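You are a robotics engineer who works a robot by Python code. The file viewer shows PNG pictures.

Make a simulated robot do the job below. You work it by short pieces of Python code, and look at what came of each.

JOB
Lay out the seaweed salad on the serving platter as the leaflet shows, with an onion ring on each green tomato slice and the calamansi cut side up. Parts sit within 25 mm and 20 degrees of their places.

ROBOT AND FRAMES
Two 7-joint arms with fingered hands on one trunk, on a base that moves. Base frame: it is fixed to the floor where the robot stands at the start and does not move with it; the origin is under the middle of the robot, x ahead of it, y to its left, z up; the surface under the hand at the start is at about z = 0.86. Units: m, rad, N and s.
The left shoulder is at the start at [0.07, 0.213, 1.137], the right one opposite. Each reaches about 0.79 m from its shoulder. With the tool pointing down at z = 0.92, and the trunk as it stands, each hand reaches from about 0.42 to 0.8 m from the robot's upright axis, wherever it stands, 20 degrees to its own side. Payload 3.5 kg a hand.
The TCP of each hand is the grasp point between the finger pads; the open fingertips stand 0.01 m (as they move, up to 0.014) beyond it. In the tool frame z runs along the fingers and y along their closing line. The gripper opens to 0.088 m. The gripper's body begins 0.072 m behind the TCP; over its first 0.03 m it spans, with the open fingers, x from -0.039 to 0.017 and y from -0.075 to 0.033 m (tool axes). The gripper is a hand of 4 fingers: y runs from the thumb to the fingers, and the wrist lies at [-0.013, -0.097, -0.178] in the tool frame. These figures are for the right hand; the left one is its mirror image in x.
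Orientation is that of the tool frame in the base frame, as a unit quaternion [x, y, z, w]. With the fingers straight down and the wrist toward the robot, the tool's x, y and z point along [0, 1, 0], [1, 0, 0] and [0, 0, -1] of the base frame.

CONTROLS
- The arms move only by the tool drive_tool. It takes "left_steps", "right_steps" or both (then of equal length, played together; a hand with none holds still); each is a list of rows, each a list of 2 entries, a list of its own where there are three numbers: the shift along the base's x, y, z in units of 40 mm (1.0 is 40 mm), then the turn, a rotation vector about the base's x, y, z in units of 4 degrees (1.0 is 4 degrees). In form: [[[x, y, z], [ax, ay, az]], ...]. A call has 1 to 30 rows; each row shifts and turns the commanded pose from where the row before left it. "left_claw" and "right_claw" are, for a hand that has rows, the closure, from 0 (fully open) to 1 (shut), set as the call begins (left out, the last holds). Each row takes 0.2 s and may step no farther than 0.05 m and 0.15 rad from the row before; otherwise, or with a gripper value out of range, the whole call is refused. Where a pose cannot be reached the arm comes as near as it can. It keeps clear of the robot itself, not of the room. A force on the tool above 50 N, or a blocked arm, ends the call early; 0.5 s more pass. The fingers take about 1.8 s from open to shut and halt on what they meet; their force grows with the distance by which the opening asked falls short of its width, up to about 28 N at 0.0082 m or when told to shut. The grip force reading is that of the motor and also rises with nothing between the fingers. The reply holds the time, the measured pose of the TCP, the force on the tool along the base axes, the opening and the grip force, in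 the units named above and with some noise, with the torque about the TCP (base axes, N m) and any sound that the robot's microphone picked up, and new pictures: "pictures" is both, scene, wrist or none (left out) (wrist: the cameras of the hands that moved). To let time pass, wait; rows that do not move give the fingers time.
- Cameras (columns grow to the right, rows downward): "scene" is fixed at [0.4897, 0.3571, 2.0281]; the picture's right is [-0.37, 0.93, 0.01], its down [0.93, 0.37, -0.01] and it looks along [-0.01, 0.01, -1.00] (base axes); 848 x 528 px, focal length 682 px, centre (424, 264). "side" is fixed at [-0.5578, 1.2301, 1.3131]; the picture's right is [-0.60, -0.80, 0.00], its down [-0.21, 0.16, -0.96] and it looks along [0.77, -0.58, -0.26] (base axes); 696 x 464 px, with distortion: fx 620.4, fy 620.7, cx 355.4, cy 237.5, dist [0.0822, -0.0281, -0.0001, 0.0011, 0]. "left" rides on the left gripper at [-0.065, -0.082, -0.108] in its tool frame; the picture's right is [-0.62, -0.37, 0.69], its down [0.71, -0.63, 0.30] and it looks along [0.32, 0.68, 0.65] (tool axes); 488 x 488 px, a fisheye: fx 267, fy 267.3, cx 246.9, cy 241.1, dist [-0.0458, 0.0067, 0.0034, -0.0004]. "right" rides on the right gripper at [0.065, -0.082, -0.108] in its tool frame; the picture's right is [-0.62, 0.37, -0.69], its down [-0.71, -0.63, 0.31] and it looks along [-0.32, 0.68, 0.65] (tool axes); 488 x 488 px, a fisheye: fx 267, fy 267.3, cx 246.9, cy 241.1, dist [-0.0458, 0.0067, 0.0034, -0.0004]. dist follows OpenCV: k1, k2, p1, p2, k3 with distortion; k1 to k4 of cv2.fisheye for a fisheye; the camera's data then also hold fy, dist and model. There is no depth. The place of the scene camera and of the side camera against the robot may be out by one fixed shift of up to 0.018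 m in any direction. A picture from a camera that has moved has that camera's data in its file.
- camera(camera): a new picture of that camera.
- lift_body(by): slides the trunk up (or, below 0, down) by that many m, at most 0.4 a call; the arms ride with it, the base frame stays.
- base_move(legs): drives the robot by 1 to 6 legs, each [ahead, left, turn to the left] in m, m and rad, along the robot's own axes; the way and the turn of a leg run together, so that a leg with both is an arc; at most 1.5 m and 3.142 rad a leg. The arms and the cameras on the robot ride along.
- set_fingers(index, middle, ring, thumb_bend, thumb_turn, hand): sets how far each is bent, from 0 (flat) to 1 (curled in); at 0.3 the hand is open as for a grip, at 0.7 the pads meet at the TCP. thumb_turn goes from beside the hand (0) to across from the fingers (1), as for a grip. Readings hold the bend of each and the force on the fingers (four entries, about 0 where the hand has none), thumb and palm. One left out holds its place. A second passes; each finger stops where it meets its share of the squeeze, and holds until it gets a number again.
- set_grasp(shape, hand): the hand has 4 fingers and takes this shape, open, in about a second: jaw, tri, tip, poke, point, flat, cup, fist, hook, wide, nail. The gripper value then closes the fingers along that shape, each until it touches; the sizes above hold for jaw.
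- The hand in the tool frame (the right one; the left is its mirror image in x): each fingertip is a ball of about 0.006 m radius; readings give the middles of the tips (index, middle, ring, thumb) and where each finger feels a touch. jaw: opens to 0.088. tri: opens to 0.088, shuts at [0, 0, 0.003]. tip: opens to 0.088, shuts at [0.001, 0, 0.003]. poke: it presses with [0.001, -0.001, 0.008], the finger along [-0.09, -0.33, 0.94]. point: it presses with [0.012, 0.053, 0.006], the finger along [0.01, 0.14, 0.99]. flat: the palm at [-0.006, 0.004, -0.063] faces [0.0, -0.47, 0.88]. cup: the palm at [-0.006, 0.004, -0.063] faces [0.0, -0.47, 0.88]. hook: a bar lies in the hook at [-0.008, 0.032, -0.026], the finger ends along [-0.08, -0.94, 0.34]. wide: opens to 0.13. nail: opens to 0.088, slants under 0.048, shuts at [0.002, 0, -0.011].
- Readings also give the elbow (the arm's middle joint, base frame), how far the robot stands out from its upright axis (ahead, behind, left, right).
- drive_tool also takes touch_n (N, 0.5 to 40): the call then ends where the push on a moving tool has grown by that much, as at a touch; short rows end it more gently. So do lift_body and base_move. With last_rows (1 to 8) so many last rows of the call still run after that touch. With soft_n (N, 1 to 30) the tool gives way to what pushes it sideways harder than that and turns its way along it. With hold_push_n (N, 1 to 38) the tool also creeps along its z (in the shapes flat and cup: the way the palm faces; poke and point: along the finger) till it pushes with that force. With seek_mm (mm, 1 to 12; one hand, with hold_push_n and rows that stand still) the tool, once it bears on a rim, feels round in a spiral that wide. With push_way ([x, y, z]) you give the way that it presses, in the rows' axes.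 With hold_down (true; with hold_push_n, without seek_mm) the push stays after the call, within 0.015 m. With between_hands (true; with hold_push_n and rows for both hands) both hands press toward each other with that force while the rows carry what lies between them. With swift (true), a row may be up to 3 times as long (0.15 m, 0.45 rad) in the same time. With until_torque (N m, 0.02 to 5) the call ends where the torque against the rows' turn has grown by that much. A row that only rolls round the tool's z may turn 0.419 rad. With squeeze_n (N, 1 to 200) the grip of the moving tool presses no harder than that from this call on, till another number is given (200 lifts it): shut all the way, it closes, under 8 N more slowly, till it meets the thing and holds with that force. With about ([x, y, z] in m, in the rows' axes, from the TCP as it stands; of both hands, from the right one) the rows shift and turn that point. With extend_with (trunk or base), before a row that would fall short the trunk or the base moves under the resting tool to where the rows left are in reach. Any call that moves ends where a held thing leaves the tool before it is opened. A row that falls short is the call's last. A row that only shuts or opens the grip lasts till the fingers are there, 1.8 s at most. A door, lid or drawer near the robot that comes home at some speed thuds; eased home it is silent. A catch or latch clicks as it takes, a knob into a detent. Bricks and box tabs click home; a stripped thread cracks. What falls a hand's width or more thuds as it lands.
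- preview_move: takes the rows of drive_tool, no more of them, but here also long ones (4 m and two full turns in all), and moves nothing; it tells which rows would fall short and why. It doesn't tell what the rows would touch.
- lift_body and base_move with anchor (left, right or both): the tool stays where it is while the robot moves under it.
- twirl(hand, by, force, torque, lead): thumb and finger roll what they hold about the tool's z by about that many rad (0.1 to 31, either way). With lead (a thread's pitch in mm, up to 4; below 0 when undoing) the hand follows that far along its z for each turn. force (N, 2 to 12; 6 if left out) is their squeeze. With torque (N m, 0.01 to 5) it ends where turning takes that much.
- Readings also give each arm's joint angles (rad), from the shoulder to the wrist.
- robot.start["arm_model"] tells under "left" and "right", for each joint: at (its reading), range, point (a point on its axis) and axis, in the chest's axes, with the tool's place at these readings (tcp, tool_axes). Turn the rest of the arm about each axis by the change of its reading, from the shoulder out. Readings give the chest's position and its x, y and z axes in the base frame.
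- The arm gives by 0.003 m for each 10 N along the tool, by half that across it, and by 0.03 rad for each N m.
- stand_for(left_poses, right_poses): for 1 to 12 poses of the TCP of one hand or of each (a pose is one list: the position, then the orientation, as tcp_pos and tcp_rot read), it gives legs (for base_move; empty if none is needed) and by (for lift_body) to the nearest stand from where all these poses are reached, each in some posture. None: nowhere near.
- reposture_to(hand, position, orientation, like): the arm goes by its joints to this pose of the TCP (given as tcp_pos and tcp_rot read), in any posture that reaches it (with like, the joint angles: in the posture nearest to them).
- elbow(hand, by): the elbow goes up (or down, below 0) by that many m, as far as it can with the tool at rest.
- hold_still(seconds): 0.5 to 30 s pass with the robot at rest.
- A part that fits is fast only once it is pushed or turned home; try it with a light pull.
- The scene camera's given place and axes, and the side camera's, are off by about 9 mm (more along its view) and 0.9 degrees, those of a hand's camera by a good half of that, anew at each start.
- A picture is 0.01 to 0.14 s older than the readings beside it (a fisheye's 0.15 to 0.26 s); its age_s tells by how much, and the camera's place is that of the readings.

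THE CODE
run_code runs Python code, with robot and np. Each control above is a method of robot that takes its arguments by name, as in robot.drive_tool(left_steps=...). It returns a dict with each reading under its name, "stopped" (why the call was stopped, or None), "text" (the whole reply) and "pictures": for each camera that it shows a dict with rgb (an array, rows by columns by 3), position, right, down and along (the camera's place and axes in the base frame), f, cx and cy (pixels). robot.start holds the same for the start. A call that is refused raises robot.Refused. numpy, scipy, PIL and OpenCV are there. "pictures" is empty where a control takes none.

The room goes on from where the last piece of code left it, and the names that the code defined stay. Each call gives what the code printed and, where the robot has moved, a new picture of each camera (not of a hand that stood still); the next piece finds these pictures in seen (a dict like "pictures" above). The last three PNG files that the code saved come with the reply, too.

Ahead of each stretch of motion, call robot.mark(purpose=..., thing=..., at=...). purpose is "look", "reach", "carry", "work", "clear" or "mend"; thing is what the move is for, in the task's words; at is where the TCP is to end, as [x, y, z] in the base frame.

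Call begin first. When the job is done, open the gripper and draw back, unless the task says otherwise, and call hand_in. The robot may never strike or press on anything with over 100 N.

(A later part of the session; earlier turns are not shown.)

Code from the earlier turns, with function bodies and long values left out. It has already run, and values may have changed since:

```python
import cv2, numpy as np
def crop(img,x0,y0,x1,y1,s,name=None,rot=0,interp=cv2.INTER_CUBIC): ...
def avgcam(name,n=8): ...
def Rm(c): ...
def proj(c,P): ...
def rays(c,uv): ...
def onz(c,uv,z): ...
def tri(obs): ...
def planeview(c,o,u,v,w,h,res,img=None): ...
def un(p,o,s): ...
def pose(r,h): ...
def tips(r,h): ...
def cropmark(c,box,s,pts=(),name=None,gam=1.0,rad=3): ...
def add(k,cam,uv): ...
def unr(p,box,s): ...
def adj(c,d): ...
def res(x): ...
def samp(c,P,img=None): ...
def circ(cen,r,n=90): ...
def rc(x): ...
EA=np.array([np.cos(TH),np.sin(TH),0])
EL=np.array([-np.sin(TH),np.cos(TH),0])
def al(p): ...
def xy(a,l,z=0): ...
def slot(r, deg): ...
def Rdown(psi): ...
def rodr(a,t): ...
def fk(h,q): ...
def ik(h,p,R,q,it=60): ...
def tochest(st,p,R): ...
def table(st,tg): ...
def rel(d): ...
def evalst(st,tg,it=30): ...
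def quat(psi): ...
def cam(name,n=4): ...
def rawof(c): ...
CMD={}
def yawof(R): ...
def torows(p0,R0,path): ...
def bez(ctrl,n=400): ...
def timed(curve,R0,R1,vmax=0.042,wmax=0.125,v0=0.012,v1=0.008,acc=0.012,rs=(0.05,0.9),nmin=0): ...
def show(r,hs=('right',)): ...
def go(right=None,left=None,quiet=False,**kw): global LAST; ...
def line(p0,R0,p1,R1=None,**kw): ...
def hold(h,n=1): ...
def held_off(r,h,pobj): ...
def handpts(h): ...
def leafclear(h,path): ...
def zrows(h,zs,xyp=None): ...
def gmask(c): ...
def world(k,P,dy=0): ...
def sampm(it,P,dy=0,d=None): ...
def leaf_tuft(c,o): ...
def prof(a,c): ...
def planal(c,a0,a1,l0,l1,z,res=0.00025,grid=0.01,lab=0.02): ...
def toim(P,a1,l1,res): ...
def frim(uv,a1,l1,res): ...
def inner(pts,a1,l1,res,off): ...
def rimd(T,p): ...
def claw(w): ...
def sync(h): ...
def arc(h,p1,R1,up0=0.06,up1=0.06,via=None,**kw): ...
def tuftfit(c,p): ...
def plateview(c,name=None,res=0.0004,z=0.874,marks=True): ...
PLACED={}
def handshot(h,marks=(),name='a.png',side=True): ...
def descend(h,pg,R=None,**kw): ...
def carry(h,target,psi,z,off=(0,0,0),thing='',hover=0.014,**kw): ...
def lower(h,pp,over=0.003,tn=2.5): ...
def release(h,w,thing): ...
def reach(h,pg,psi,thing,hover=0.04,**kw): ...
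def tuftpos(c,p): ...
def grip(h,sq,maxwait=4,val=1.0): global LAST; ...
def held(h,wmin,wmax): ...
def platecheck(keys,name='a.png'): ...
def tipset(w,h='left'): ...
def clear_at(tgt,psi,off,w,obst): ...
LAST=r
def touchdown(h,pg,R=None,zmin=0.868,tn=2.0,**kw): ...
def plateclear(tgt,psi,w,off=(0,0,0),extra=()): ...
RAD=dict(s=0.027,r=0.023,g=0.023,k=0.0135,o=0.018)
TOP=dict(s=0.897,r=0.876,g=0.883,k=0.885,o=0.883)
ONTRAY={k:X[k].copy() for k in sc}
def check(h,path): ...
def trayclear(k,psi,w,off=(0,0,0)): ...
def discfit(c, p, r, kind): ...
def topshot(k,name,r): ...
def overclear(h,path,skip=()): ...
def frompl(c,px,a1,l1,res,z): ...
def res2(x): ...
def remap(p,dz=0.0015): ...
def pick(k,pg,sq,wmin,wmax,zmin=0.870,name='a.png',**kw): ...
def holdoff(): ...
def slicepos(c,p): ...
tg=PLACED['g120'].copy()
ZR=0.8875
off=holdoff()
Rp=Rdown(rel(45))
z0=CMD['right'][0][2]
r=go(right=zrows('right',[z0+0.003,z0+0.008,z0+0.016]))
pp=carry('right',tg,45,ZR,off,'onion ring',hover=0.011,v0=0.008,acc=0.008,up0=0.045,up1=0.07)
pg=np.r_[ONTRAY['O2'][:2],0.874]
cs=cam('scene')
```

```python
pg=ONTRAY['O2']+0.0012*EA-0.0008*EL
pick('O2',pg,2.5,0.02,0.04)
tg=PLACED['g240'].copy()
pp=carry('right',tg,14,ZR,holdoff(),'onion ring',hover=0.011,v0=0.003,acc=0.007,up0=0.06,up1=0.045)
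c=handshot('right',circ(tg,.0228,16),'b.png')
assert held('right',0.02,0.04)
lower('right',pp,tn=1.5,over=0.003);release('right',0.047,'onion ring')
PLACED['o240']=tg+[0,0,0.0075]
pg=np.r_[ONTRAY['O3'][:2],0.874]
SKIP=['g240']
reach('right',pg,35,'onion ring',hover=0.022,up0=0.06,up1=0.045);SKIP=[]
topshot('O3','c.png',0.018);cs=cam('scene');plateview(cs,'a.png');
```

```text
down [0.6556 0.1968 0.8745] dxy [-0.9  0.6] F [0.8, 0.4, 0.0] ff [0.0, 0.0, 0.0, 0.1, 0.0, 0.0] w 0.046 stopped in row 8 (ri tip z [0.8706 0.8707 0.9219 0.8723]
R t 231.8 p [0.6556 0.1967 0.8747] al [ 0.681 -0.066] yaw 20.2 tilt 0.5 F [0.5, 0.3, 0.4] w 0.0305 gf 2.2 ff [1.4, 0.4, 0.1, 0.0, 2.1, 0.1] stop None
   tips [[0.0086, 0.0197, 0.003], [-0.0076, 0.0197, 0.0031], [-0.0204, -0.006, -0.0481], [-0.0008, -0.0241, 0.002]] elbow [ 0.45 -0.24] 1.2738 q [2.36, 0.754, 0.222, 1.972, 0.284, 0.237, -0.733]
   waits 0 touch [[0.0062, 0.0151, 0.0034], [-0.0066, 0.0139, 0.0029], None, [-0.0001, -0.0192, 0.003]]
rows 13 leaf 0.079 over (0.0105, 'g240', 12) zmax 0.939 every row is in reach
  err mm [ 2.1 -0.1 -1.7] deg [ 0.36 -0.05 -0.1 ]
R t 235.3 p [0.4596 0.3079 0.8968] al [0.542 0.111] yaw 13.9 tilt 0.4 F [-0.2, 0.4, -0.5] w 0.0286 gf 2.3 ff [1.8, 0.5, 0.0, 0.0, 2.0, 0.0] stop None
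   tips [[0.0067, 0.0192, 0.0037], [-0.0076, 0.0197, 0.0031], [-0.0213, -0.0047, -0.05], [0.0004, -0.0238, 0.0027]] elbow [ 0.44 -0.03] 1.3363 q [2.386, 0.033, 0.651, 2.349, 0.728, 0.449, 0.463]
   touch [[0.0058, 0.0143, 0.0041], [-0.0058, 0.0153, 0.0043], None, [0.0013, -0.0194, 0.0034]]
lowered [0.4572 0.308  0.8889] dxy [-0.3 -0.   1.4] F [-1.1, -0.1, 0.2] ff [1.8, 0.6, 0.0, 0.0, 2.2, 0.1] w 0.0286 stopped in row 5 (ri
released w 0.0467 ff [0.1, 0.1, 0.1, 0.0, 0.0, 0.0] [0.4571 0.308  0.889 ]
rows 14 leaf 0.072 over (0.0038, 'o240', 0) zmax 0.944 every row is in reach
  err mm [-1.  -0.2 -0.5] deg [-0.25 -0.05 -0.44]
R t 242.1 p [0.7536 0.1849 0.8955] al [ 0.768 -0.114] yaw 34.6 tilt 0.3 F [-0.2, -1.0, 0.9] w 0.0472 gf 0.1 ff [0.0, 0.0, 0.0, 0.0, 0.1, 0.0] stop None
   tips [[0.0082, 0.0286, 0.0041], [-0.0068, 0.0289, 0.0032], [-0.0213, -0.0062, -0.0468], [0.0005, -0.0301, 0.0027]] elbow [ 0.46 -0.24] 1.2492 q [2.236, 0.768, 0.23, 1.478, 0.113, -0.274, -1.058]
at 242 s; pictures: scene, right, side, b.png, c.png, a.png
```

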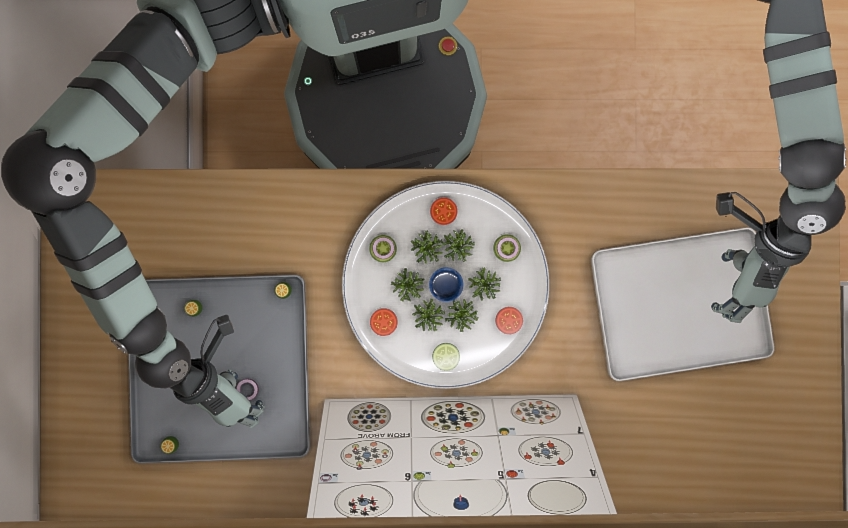

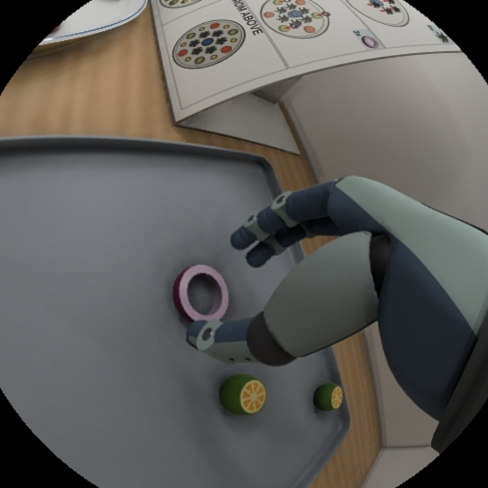

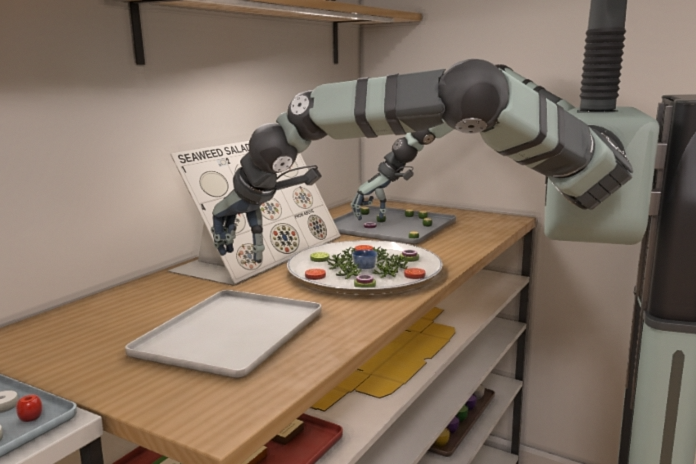

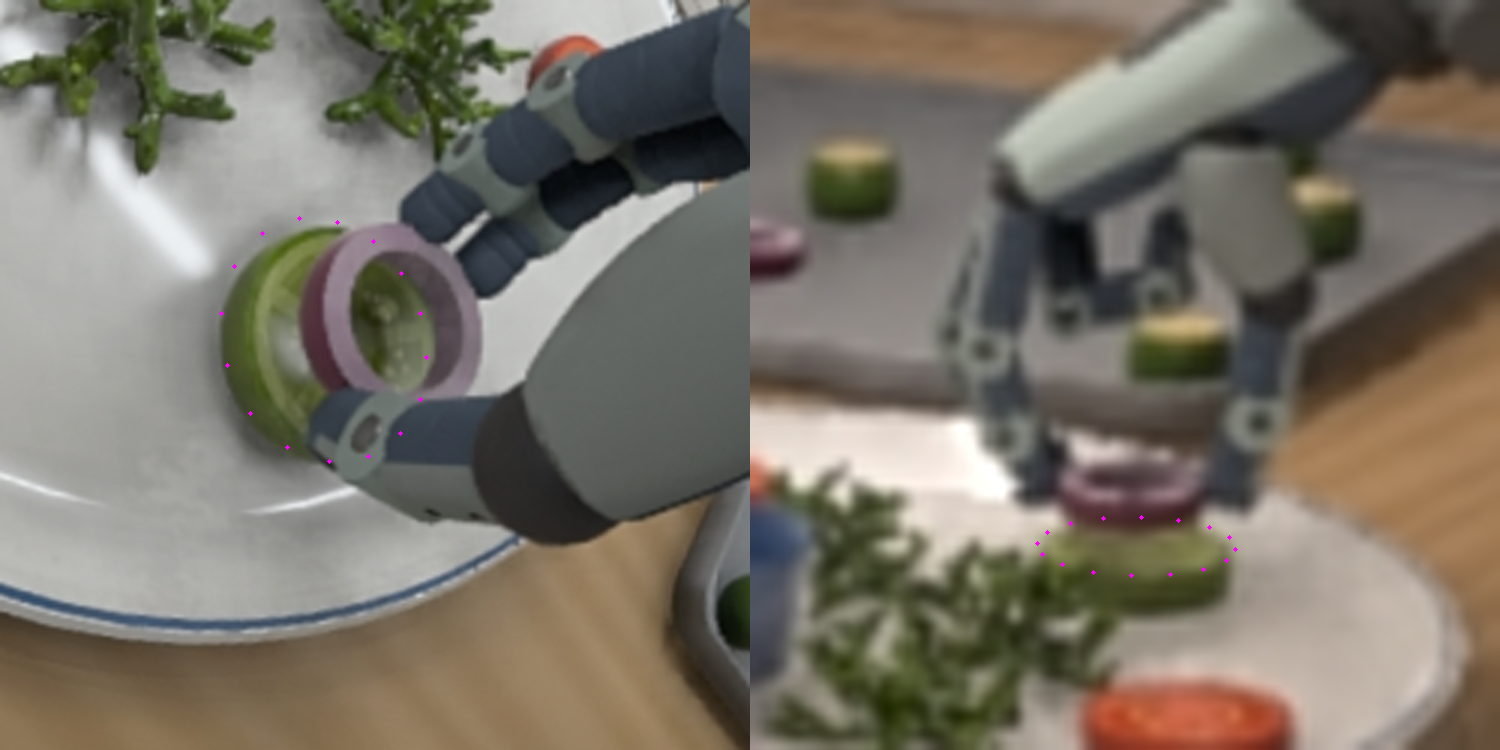

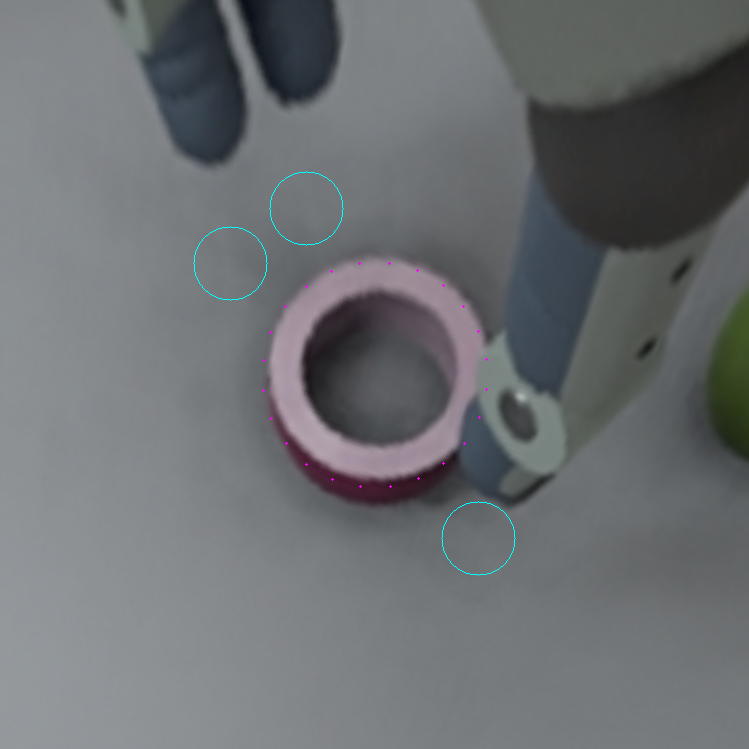

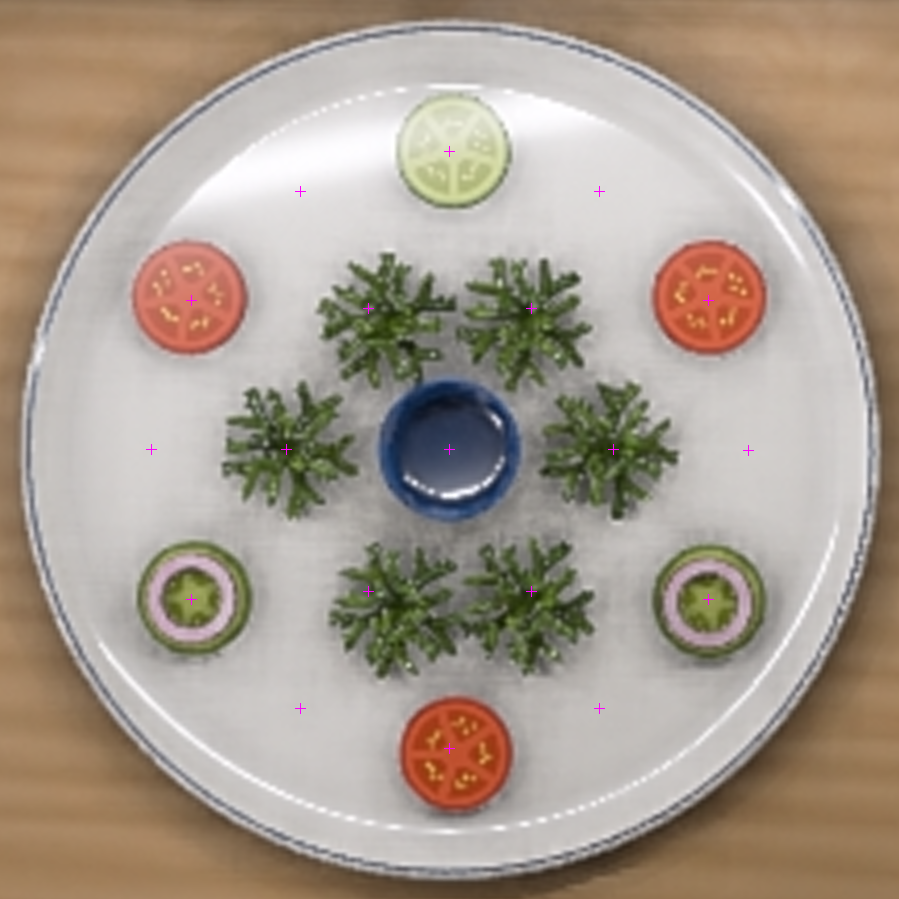

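```python
pg=ONTRAY['O3']+0.0005*EA-0.0004*EL
pick('O3',pg,2.5,0.02,0.04)
tg=PLACED['g0'].copy()
pp=carry('right',tg,50,ZR,holdoff(),'onion ring',hover=0.011,v0=0.003,acc=0.007,up0=0.06,up1=0.045,via=[xy(0.73,-0.07,0.945),xy(0.69,0.13,0.95)])
c=handshot('right',circ(tg,.0228,16),'b.png')
assert held('right',0.02,0.04)
lower('right',pp,tn=1.5,over=0.003);release('right',0.044,'onion ring')
PLACED['o0']=tg+[0,0,0.0075]
handshot('right',[],'c.png')
RAD['k']=0.014
for k in ONTRAY: print(k,[trayclear(k,psi,0.037)[:2] for psi in range(-60,81,10)])
for d in range(30,360,60): print(d,[plateclear(slot(.1225,d),psi,0.037) for psi in range(-10,91,10)])
```

```text
down [0.7551 0.1851 0.8739] dxy [-0.1  0.1] F [-0.2, -0.3, 0.0] ff [0.1, 0.1, 0.0, 0.1, 0.0, 0.1] w 0.0467 stopped in row 8 (ri tip z [0.8697 0.8706 0.9207 0.8713]
R t 245.5 p [0.7553 0.1853 0.8743] al [ 0.769 -0.114] yaw 34.6 tilt 0.2 F [-0.4, -0.2, 0.3] w 0.0285 gf 2.1 ff [3.0, 1.0, 0.0, 0.1, 3.1, 0.1] stop None
   tips [[0.0071, 0.0172, 0.0039], [-0.0071, 0.0188, 0.0029], [-0.0213, -0.0069, -0.0476], [0.0002, -0.0236, 0.0029]] elbow [ 0.47 -0.24] 1.2349 q [2.168, 0.766, 0.239, 1.452, 0.075, -0.253, -1.061]
   waits 0 touch [[0.007, 0.0157, 0.0049], [-0.0064, 0.0143, 0.0025], None, [-0.0011, -0.0188, 0.0024]]
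rows 16 leaf 0.028 over (0.0105, 'g0', 15) zmax 0.942 every row is in reach
  err mm [ 0.  -1.1  0.6] deg [0.36 0.06 0.08]
R t 249.7 p [0.5853 0.4706 0.8991] al [0.72  0.215] yaw 50.1 tilt 0.4 F [0.2, 0.4, -0.3] w 0.0283 gf 2.8 ff [1.8, 1.4, 0.1, 0.0, 3.1, 0.1] stop None
   tips [[0.0081, 0.0175, 0.0027], [-0.0071, 0.0188, 0.0029], [-0.021, -0.0058, -0.0507], [0.0002, -0.0236, 0.0029]] elbow [ 0.5  -0.05] 1.2506 q [2.042, 0.126, 0.579, 1.388, 0.206, -0.148, -0.709]
   touch [[0.0067, 0.0135, 0.0031], [-0.0072, 0.0142, 0.0031], None, [-0.0013, -0.0184, 0.0028]]
lowered [0.5835 0.4727 0.8881] dxy [-1.8  1.   0.6] F [0.1, -0.3, 0.9] ff [2.0, 1.1, 0.0, 0.0, 3.0, 0.0] w 0.0275 stopped in row 5 (ri
released w 0.044 ff [0.1, 0.0, 0.0, 0.0, 0.1, 0.1] [0.5835 0.4727 0.888 ]
K1 [(-60, 3.3), (-50, -0.2), (-40, -3.3), (-30, -5.8), (-20, -7.7), (-10, -8.9), (0, -9.3), (10, -9.1), (20, -8.0), (30, -6.3), (40, -3.9), (50, -1.0), (60, 1.3), (70, 0.5), (80, 0.4)]
K2 [(-60, 28.2), (-50, 24.7), (-40, 21.6), (-30, 19.1), (-20, 17.2), (-10, 16.0), (0, 15.6), (10, 15.8), (20, 16.9), (30, 18.6), (40, 21.0), (50, 23.9), (60, 27.4), (70, 31.2), (80, 35.3)]
K3 [(-60, -2.8), (-50, -1.4), (-40, 0.6), (-30, 0.8), (-20, -0.7), (-10, -0.5), (0, 1.3), (10, -0.6), (20, -0.7), (30, 0.9), (40, 3.8), (50, 3.6), (60, 1.1), (70, -0.8), (80, -2.0)]
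K4 [(-60, -3.8), (-50, -2.5), (-40, -0.4), (-30, 2.3), (-20, 3.1), (-10, 0.9), (0, 0.1), (10, 0.9), (20, 3.2), (30, 6.4), (40, 5.7), (50, 2.6), (60, 0.1), (70, -1.8), (80, -3.0)]
K5 [(-60, 61.5), (-50, 61.0), (-40, 61.6), (-30, 61.7), (-20, 61.0), (-10, 61.4), (0, 62.7), (10, 65.0), (20, 68.0), (30, 66.8), (40, 64.1), (50, 62.2), (60, 61.1), (70, 61.0), (80, 61.9)]
K6 [(-60, 1.4), (-50, -1.5), (-40, -3.7), (-30, -5.2), (-20, -6.0), (-10, -6.1), (0, -5.3), (10, -5.9), (20, -6.1), (30, -5.5), (40, -4.1), (50, -2.1), (60, 0.7), (70, 4.0), (80, 7.7)]
30 [(-10, 15.0, 'r60', 146), (0, 14.6, 's30', 147), (10, 11.7, 's30', 148), (20, 9.8, 's30', 148), (30, 8.9, 's30', 147), (40, 9.2, 's30', 148), (50, 10.6, 's30', 148), (60, 13.0, 's30', 147), (70, 16.2, 's30', 146), (80, 13.7, 'g0', 144), (90, 11.7, 'g0', 142)]
90 [(-10, 9.5, 'r60', 129), (0, 8.9, 'r60', 132), (10, 9.7, 'g120', 136), (20, 9.2, 'g120', 139), (30, 9.9, 'g120', 142), (40, 11.7, 'g120', 144), (50, 11.2, 's90', 146), (60, 7.8, 's90', 147), (70, 5.1, 's90', 148), (80, 3.4, 's90', 148), (90, 2.8, 's90', 147)]
150 [(-10, 2.1, 's150', 146), (0, 5.0, 's150', 144), (10, 8.7, 's150', 142), (20, 7.7, 'g120', 140), (30, 7.7, 'g120', 136), (40, 9.0, 'g120', 133), (50, 7.8, 'g120', 129), (60, 7.6, 'g120', 132), (70, 8.7, 'g120', 136), (80, 10.9, 'g120', 139), (90, 11.4, 's150', 142)]
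210 [(-10, 0.6, 's210', 142), (0, -2.4, 's210', 144), (10, -4.3, 's210', 146), (20, -4.9, 's210', 147), (30, -4.0, 's210', 147), (40, -4.1, 's210', 147), (50, -4.9, 's210', 146), (60, -4.3, 's210', 144), (70, -2.3, 's210', 142), (80, 0.7, 's210', 140), (90, 4.5, 's210', 136)]
270 [(-10, 10.1, 'r300', 136), (0, 9.3, 'r300', 132), (10, 9.8, 'r300', 129), (20, 10.4, 'r300', 133), (30, 9.4, 'r300', 136), (40, 8.3, 's270', 140), (50, 5.1, 's270', 142), (60, 2.9, 's270', 144), (70, 1.8, 's270', 146), (80, 2.0, 's270', 147), (90, 3.2, 's270', 147)]
330 [(-10, 9.5, 's330', 148), (0, 12.1, 's330', 147), (10, 14.5, 'r300', 146), (20, 11.5, 'r300', 144), (30, 9.4, 'r300', 142), (40, 8.5, 'r300', 139), (50, 7.5, 'g0', 136), (60, 6.7, 'g0', 132), (70, 7.2, 'g0', 129), (80, 7.8, 'g0', 133), (90, 6.8, 'g0', 136)]
at 253 s; pictures: scene, right, side, a.png, b.png, c.png
```

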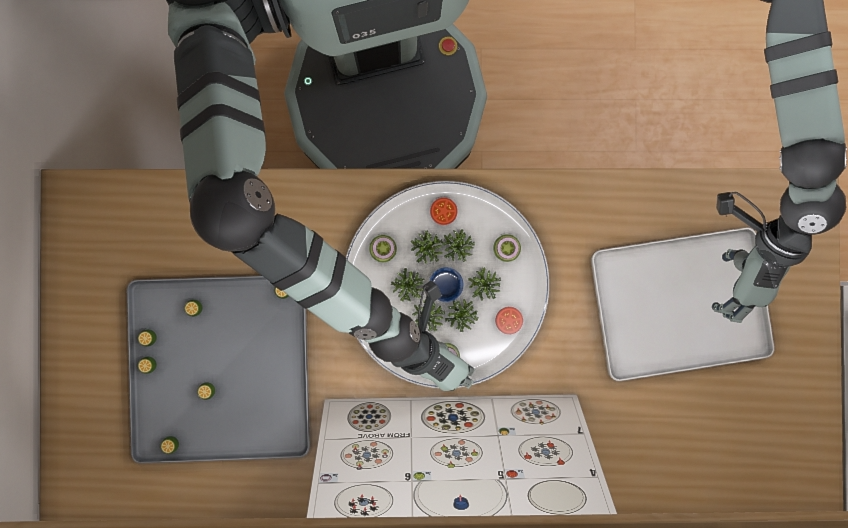

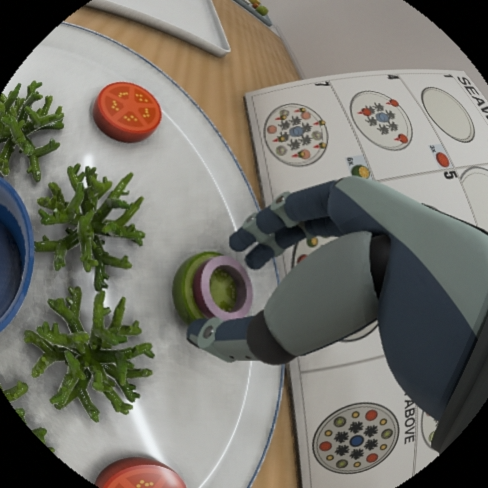

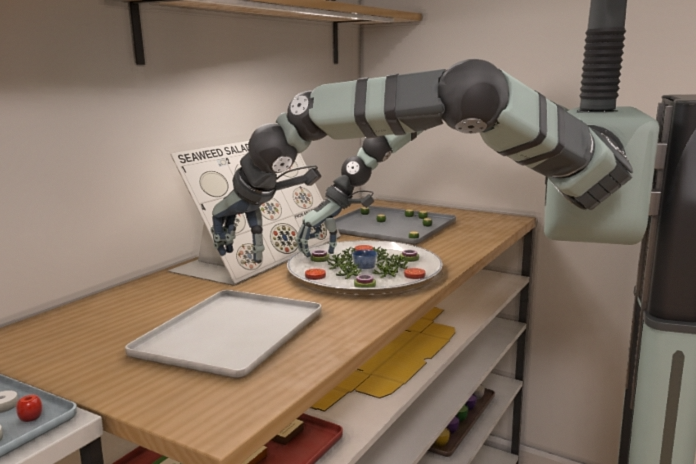

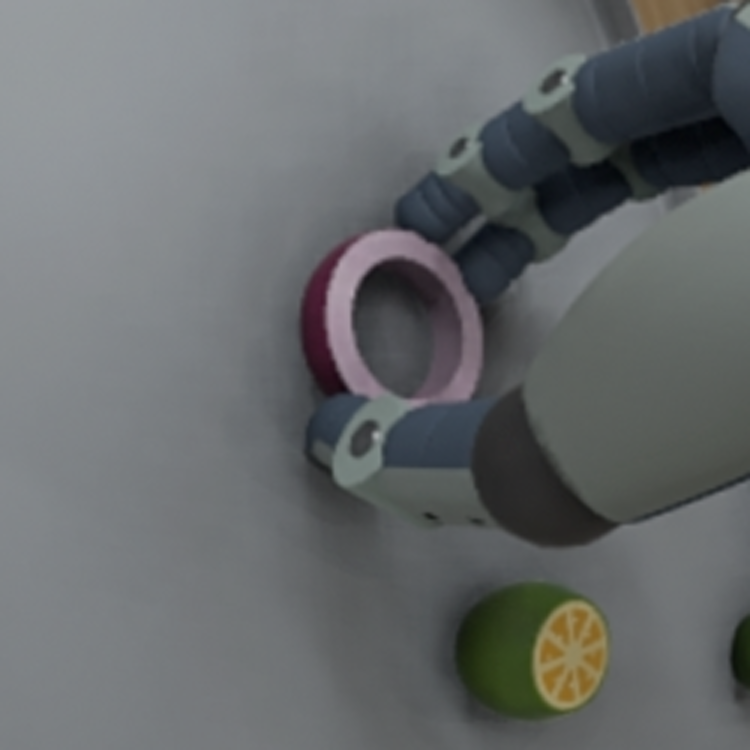

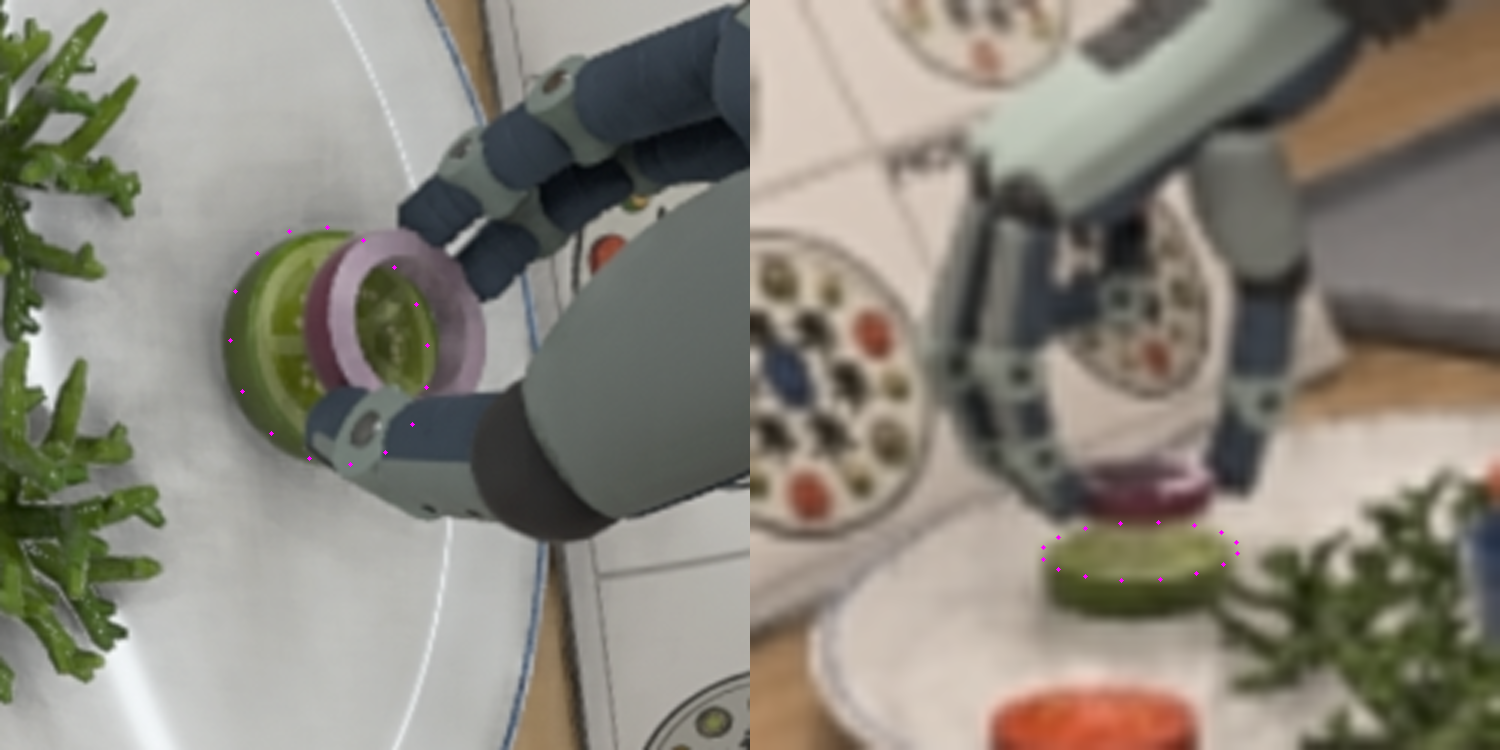

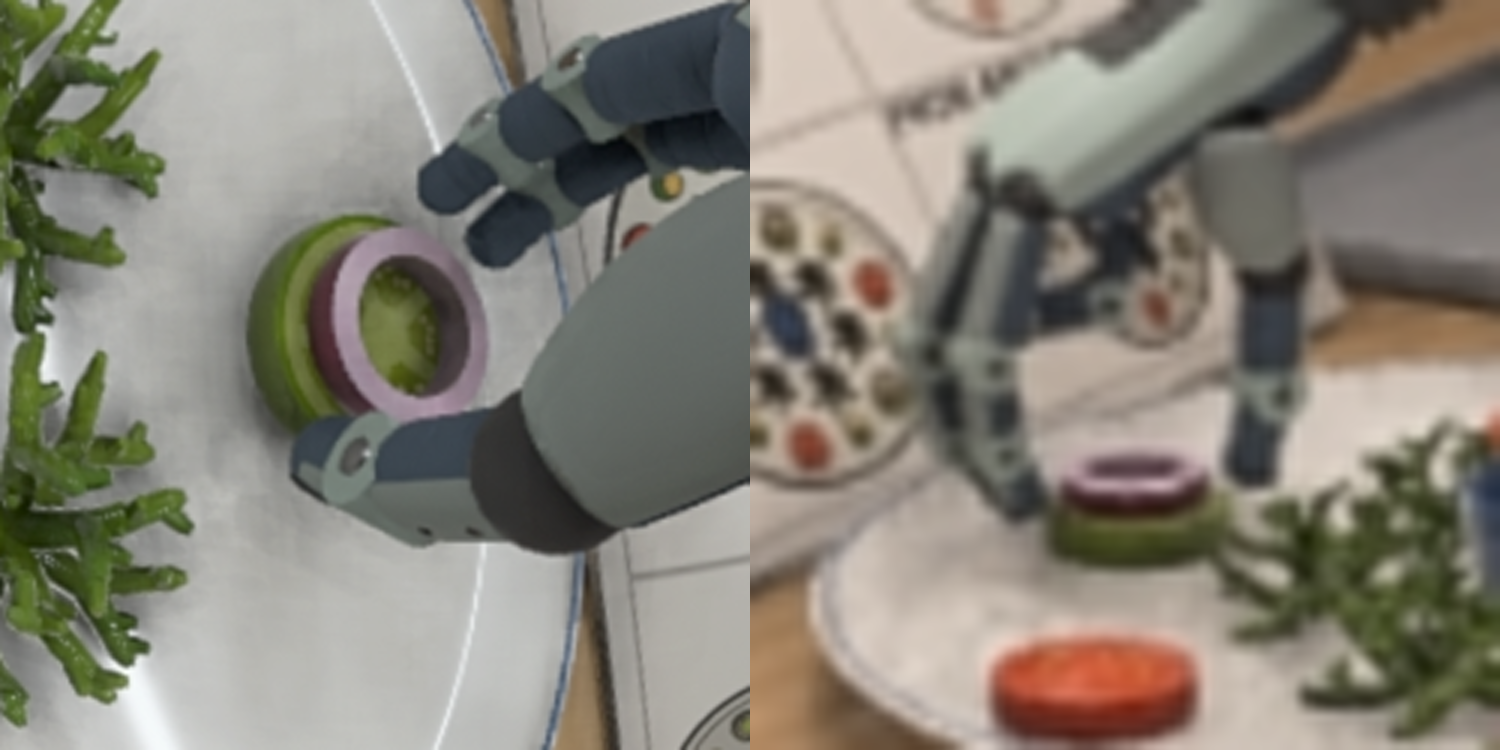

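```python
ZK=0.877
def calshot(k,name): return topshot(k,name,0.0113)
pg=np.r_[ONTRAY['K5'][:2],ZK]
SKIP=['g0']
reach('right',pg,22,'calamansi',hover=0.03,up0=0.06,up1=0.04,via=[xy(0.69,0.12,0.95),xy(0.73,-0.1,0.95)]);SKIP=[]
calshot('K5','c.png');cs=cam('scene');plateview(cs,'b.png')
def descendK(pg,w=0.035):
    p0=pose(LAST,'right')[0];CMD['right'][0]=p0
    r=go(right=line(p0,CMD['right'][1],pg,None,v0=0.006,v1=0.003,acc=0.003,vmax=0.009),right_claw=claw(w),quiet=True);p=pose(r,'right')[0]
    print('down',p.round(4),'err',((p-pg)*1000).round(1),'F',r['right_contact_force'],'ff',r['right_finger forces'],'w',r['right_grip_width'],r['stopped'])
pg=pg+0.0008*EA
descendK(pg,0.036)
grip('right',3);handshot('right',[],'a.png');
```

```text
rows 15 leaf 0.028 over (0.0015, 'o0', 0) zmax 0.946 every row is in reach
  err mm [ 1.9 -0.3 -0.8] deg [0.15 0.06 0.52]
R t 256.6 p [0.782  0.1235 0.9062] al [ 0.771 -0.181] yaw 22.5 tilt 0.2 F [-0.6, 0.0, 0.0] w 0.0438 gf 0.0 ff [0.0, 0.0, 0.1, 0.0, 0.2, 0.0] stop None
   tips [[0.008, 0.0267, 0.0035], [-0.0067, 0.0279, 0.0031], [-0.0209, -0.0058, -0.0468], [-0.0002, -0.0288, 0.0032]] elbow [ 0.44 -0.26] 1.2543 q [2.332, 0.838, 0.122, 1.463, 0.152, -0.253, -0.97]
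down [0.7817 0.1252 0.8774] err [0.9 1.1 0.4] F [0.0, -0.6, -0.1] ff [0.0, 0.0, 0.1, 0.0, 0.0, 0.0] w 0.0365 None
R t 259.2 p [0.7814 0.1248 0.8779] al [ 0.771 -0.18 ] yaw 22.5 tilt 0.2 F [-0.1, -1.2, 0.3] w 0.0234 gf 3.0 ff [0.8, 1.0, 0.0, 0.0, 2.0, 0.0] stop None
   tips [[0.0069, 0.0179, 0.0036], [-0.0073, 0.0163, 0.003], [-0.021, -0.0059, -0.0468], [-0.0002, -0.0186, 0.0026]] elbow [ 0.45 -0.26] 1.2377 q [2.239, 0.841, 0.141, 1.445, 0.101, -0.211, -0.97]
   waits 0 touch [[0.0052, 0.0127, 0.004], [-0.005, 0.0133, 0.0043], None, [0.0004, -0.0137, 0.0047]]
at 259 s; pictures: scene, right, side, c.png, b.png, a.png
```

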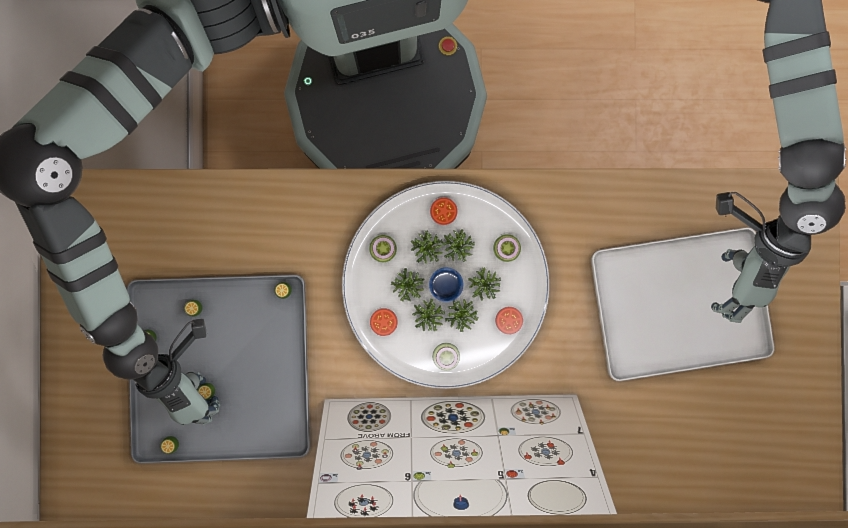

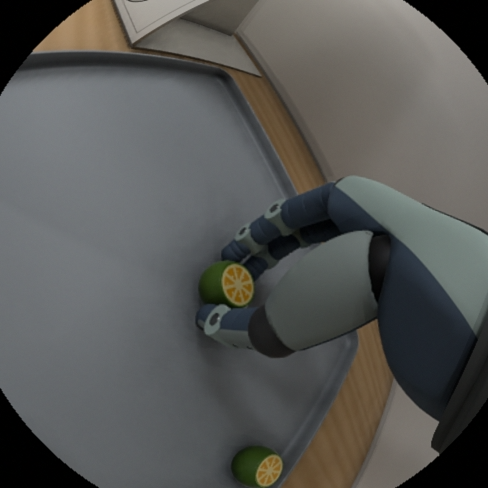

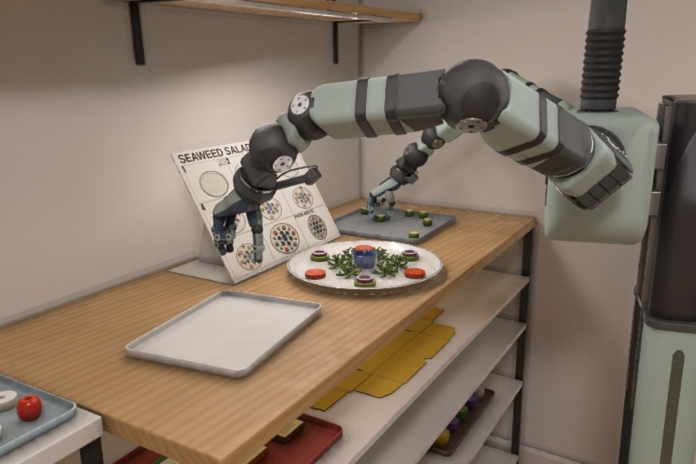

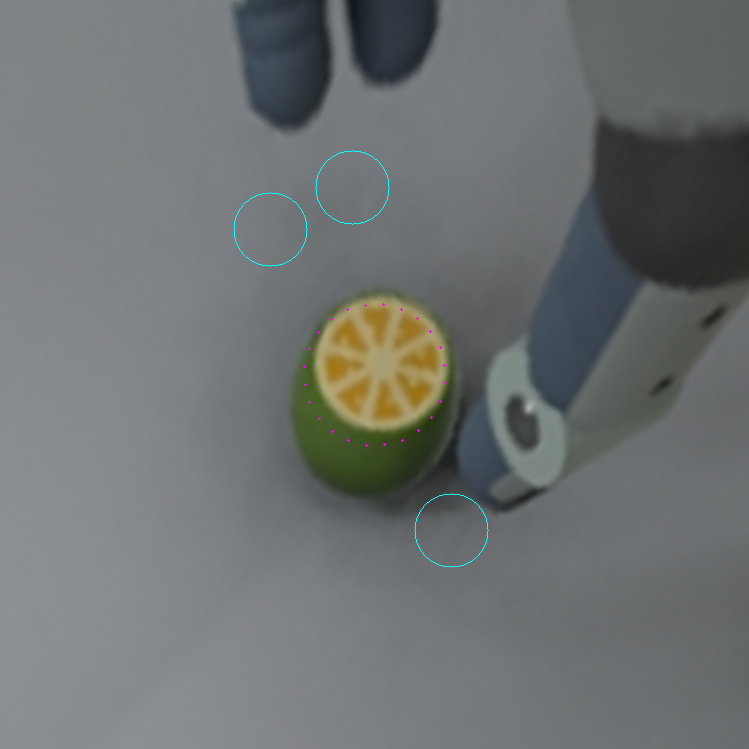

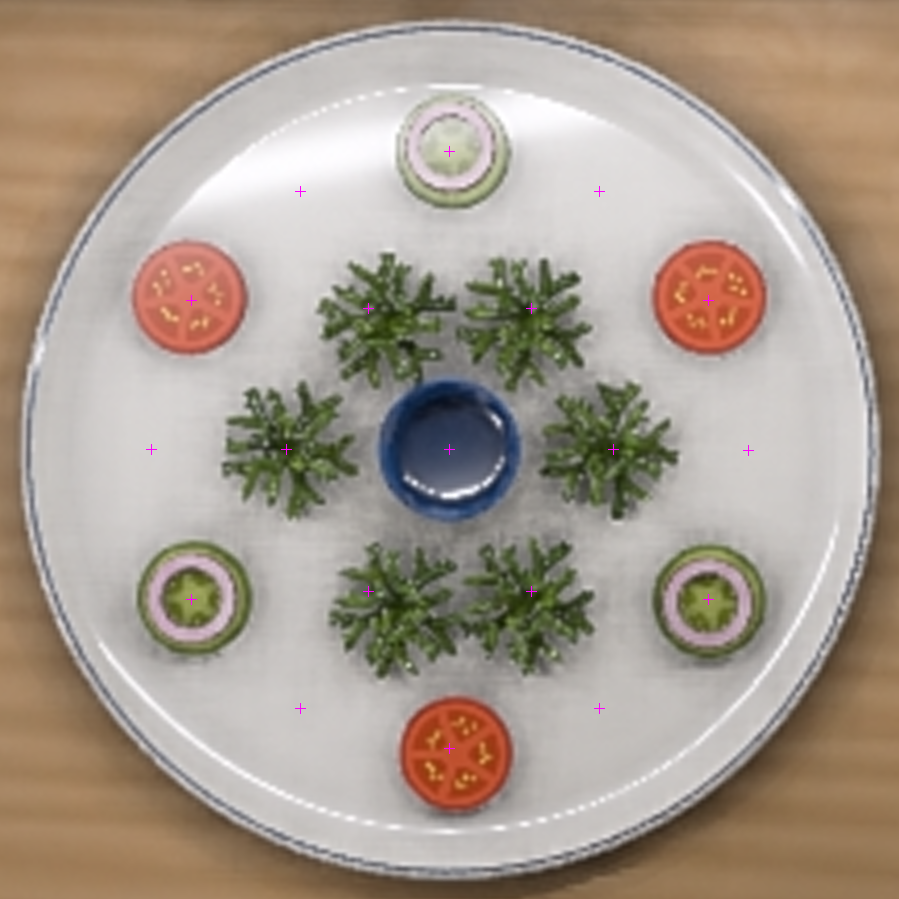

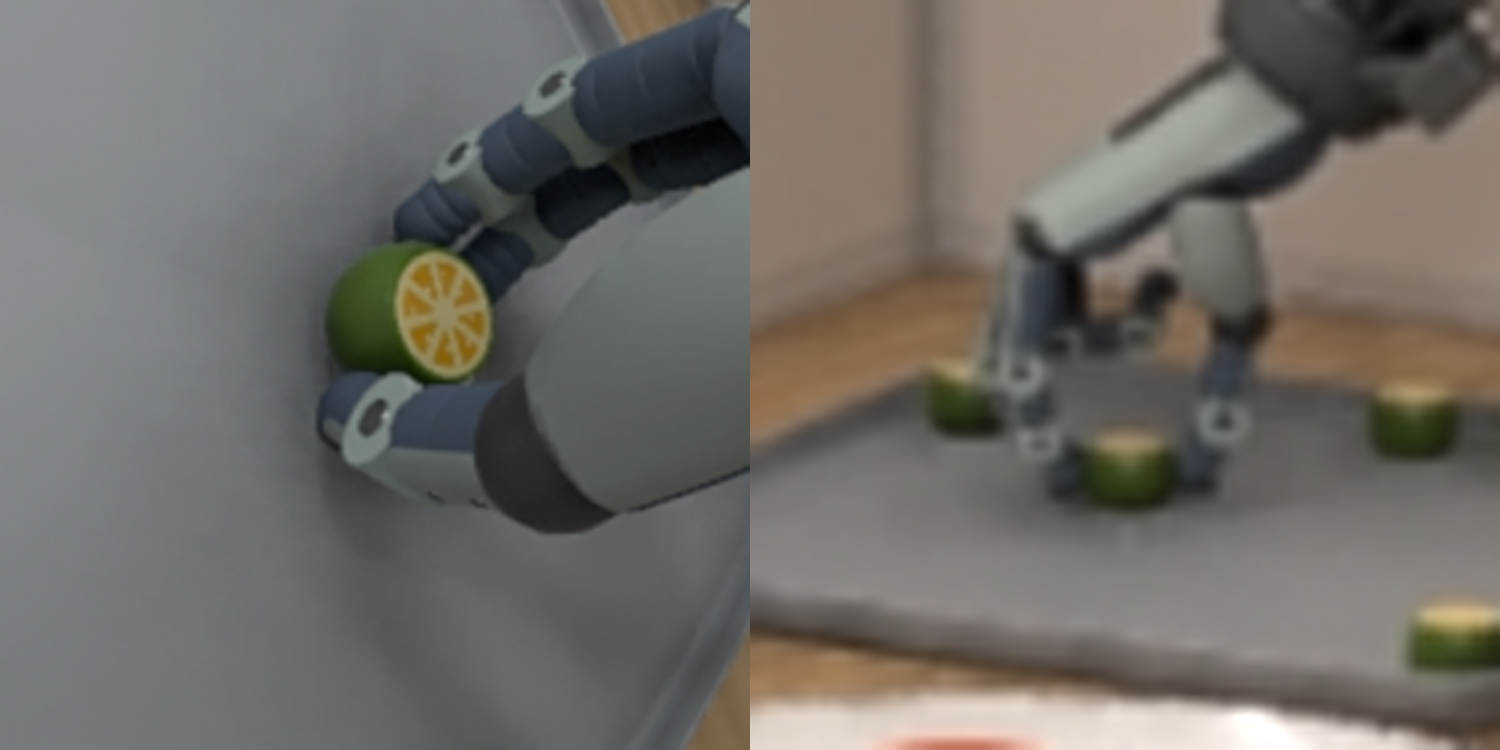

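```python
RK=0.1225;ZK=0.8762
def putK(k,d,psi,w=0.035,name='b.png',r_=RK,**kw):
    assert held('right',0.016,0.03);ONTRAY.pop(k,None)
    tg=slot(r_,d);print(plateclear(tg,psi,w));z=pose(LAST,'right')[0][2]+0.0034
    pp=carry('right',tg,psi,z,holdoff(),'calamansi',**dict(dict(hover=0.014,v0=0.004,acc=0.008,up0=0.06,up1=0.05),**kw))
    handshot('right',[],name)
    assert held('right',0.016,0.03)
    lower('right',pp,tn=2);release('right',w,'calamansi');PLACED['k%d'%d]=tg+[0,0,0.018]
putK('K5',330,20,via=[xy(0.74,-0.12,0.95),xy(0.69,0.08,0.95)])
handshot('right',[],'a.png')
pg=np.r_[ONTRAY['K4'][:2],ZK]
reach('right',pg,33,'calamansi',hover=0.03,up0=0.07,up1=0.04,via=[xy(0.69,0.08,0.955),xy(0.71,-0.2,0.955)])
calshot('K4','c.png');
```

```text
(20, 12.3, 'r300', 144)
rows 15 leaf 0.036 over (0.017, 'r300', 13) zmax 0.944 every row is in reach
  err mm [-1.5 -1.3  0.5] deg [-0.34 -0.48 -0.46]
R t 263.2 p [0.5931 0.4079 0.8958] al [0.703 0.154] yaw 19.5 tilt 0.6 F [0.4, 0.3, 0.4] w 0.0232 gf 2.7 ff [1.3, 1.4, 0.1, 0.1, 2.8, 0.0] stop None
   tips [[0.0069, 0.0172, 0.0035], [-0.0073, 0.0163, 0.003], [-0.0206, -0.0049, -0.0506], [0.0014, -0.0187, 0.0018]] elbow [ 0.49 -0.05] 1.2823 q [2.157, 0.129, 0.565, 1.66, 0.508, 0.134, -0.173]
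   touch [[0.005, 0.0133, 0.0042], [-0.0051, 0.0137, 0.0041], None, [0.0001, -0.0134, 0.0042]]
lowered [0.5958 0.4106 0.8809] dxy [ 1.2  1.4 -0.4] F [0.8, -0.8, 0.5] ff [1.5, 2.0, 0.1, 0.0, 3.4, 0.0] w 0.0239 stopped in row 6 (ri
released w 0.0347 ff [0.0, 0.0, 0.0, 0.0, 0.0, 0.0] [0.5956 0.4097 0.8796]
rows 16 leaf 0.031 over (0.0021, 'k330', 0) zmax 0.949 every row is in reach
  err mm [ 0.7 -0.2  0.8] deg [ 0.32  0.26 -0.  ]
R t 270.6 p [0.7773 0.0182 0.907 ] al [ 0.727 -0.277] yaw 33.0 tilt 0.4 F [0.3, -0.7, 0.0] w 0.0348 gf 0.0 ff [0.0, 0.1, 0.1, 0.0, 0.1, 0.0] stop None
   tips [[0.008, 0.0228, 0.0028], [-0.0072, 0.024, 0.0037], [-0.0214, -0.0061, -0.0462], [0.0001, -0.0241, 0.0018]] elbow [ 0.4  -0.31] 1.2411 q [2.51, 1.033, -0.099, 1.382, 0.077, -0.524, -1.311]
at 271 s; pictures: scene, right, side, b.png, a.png, c.png
```

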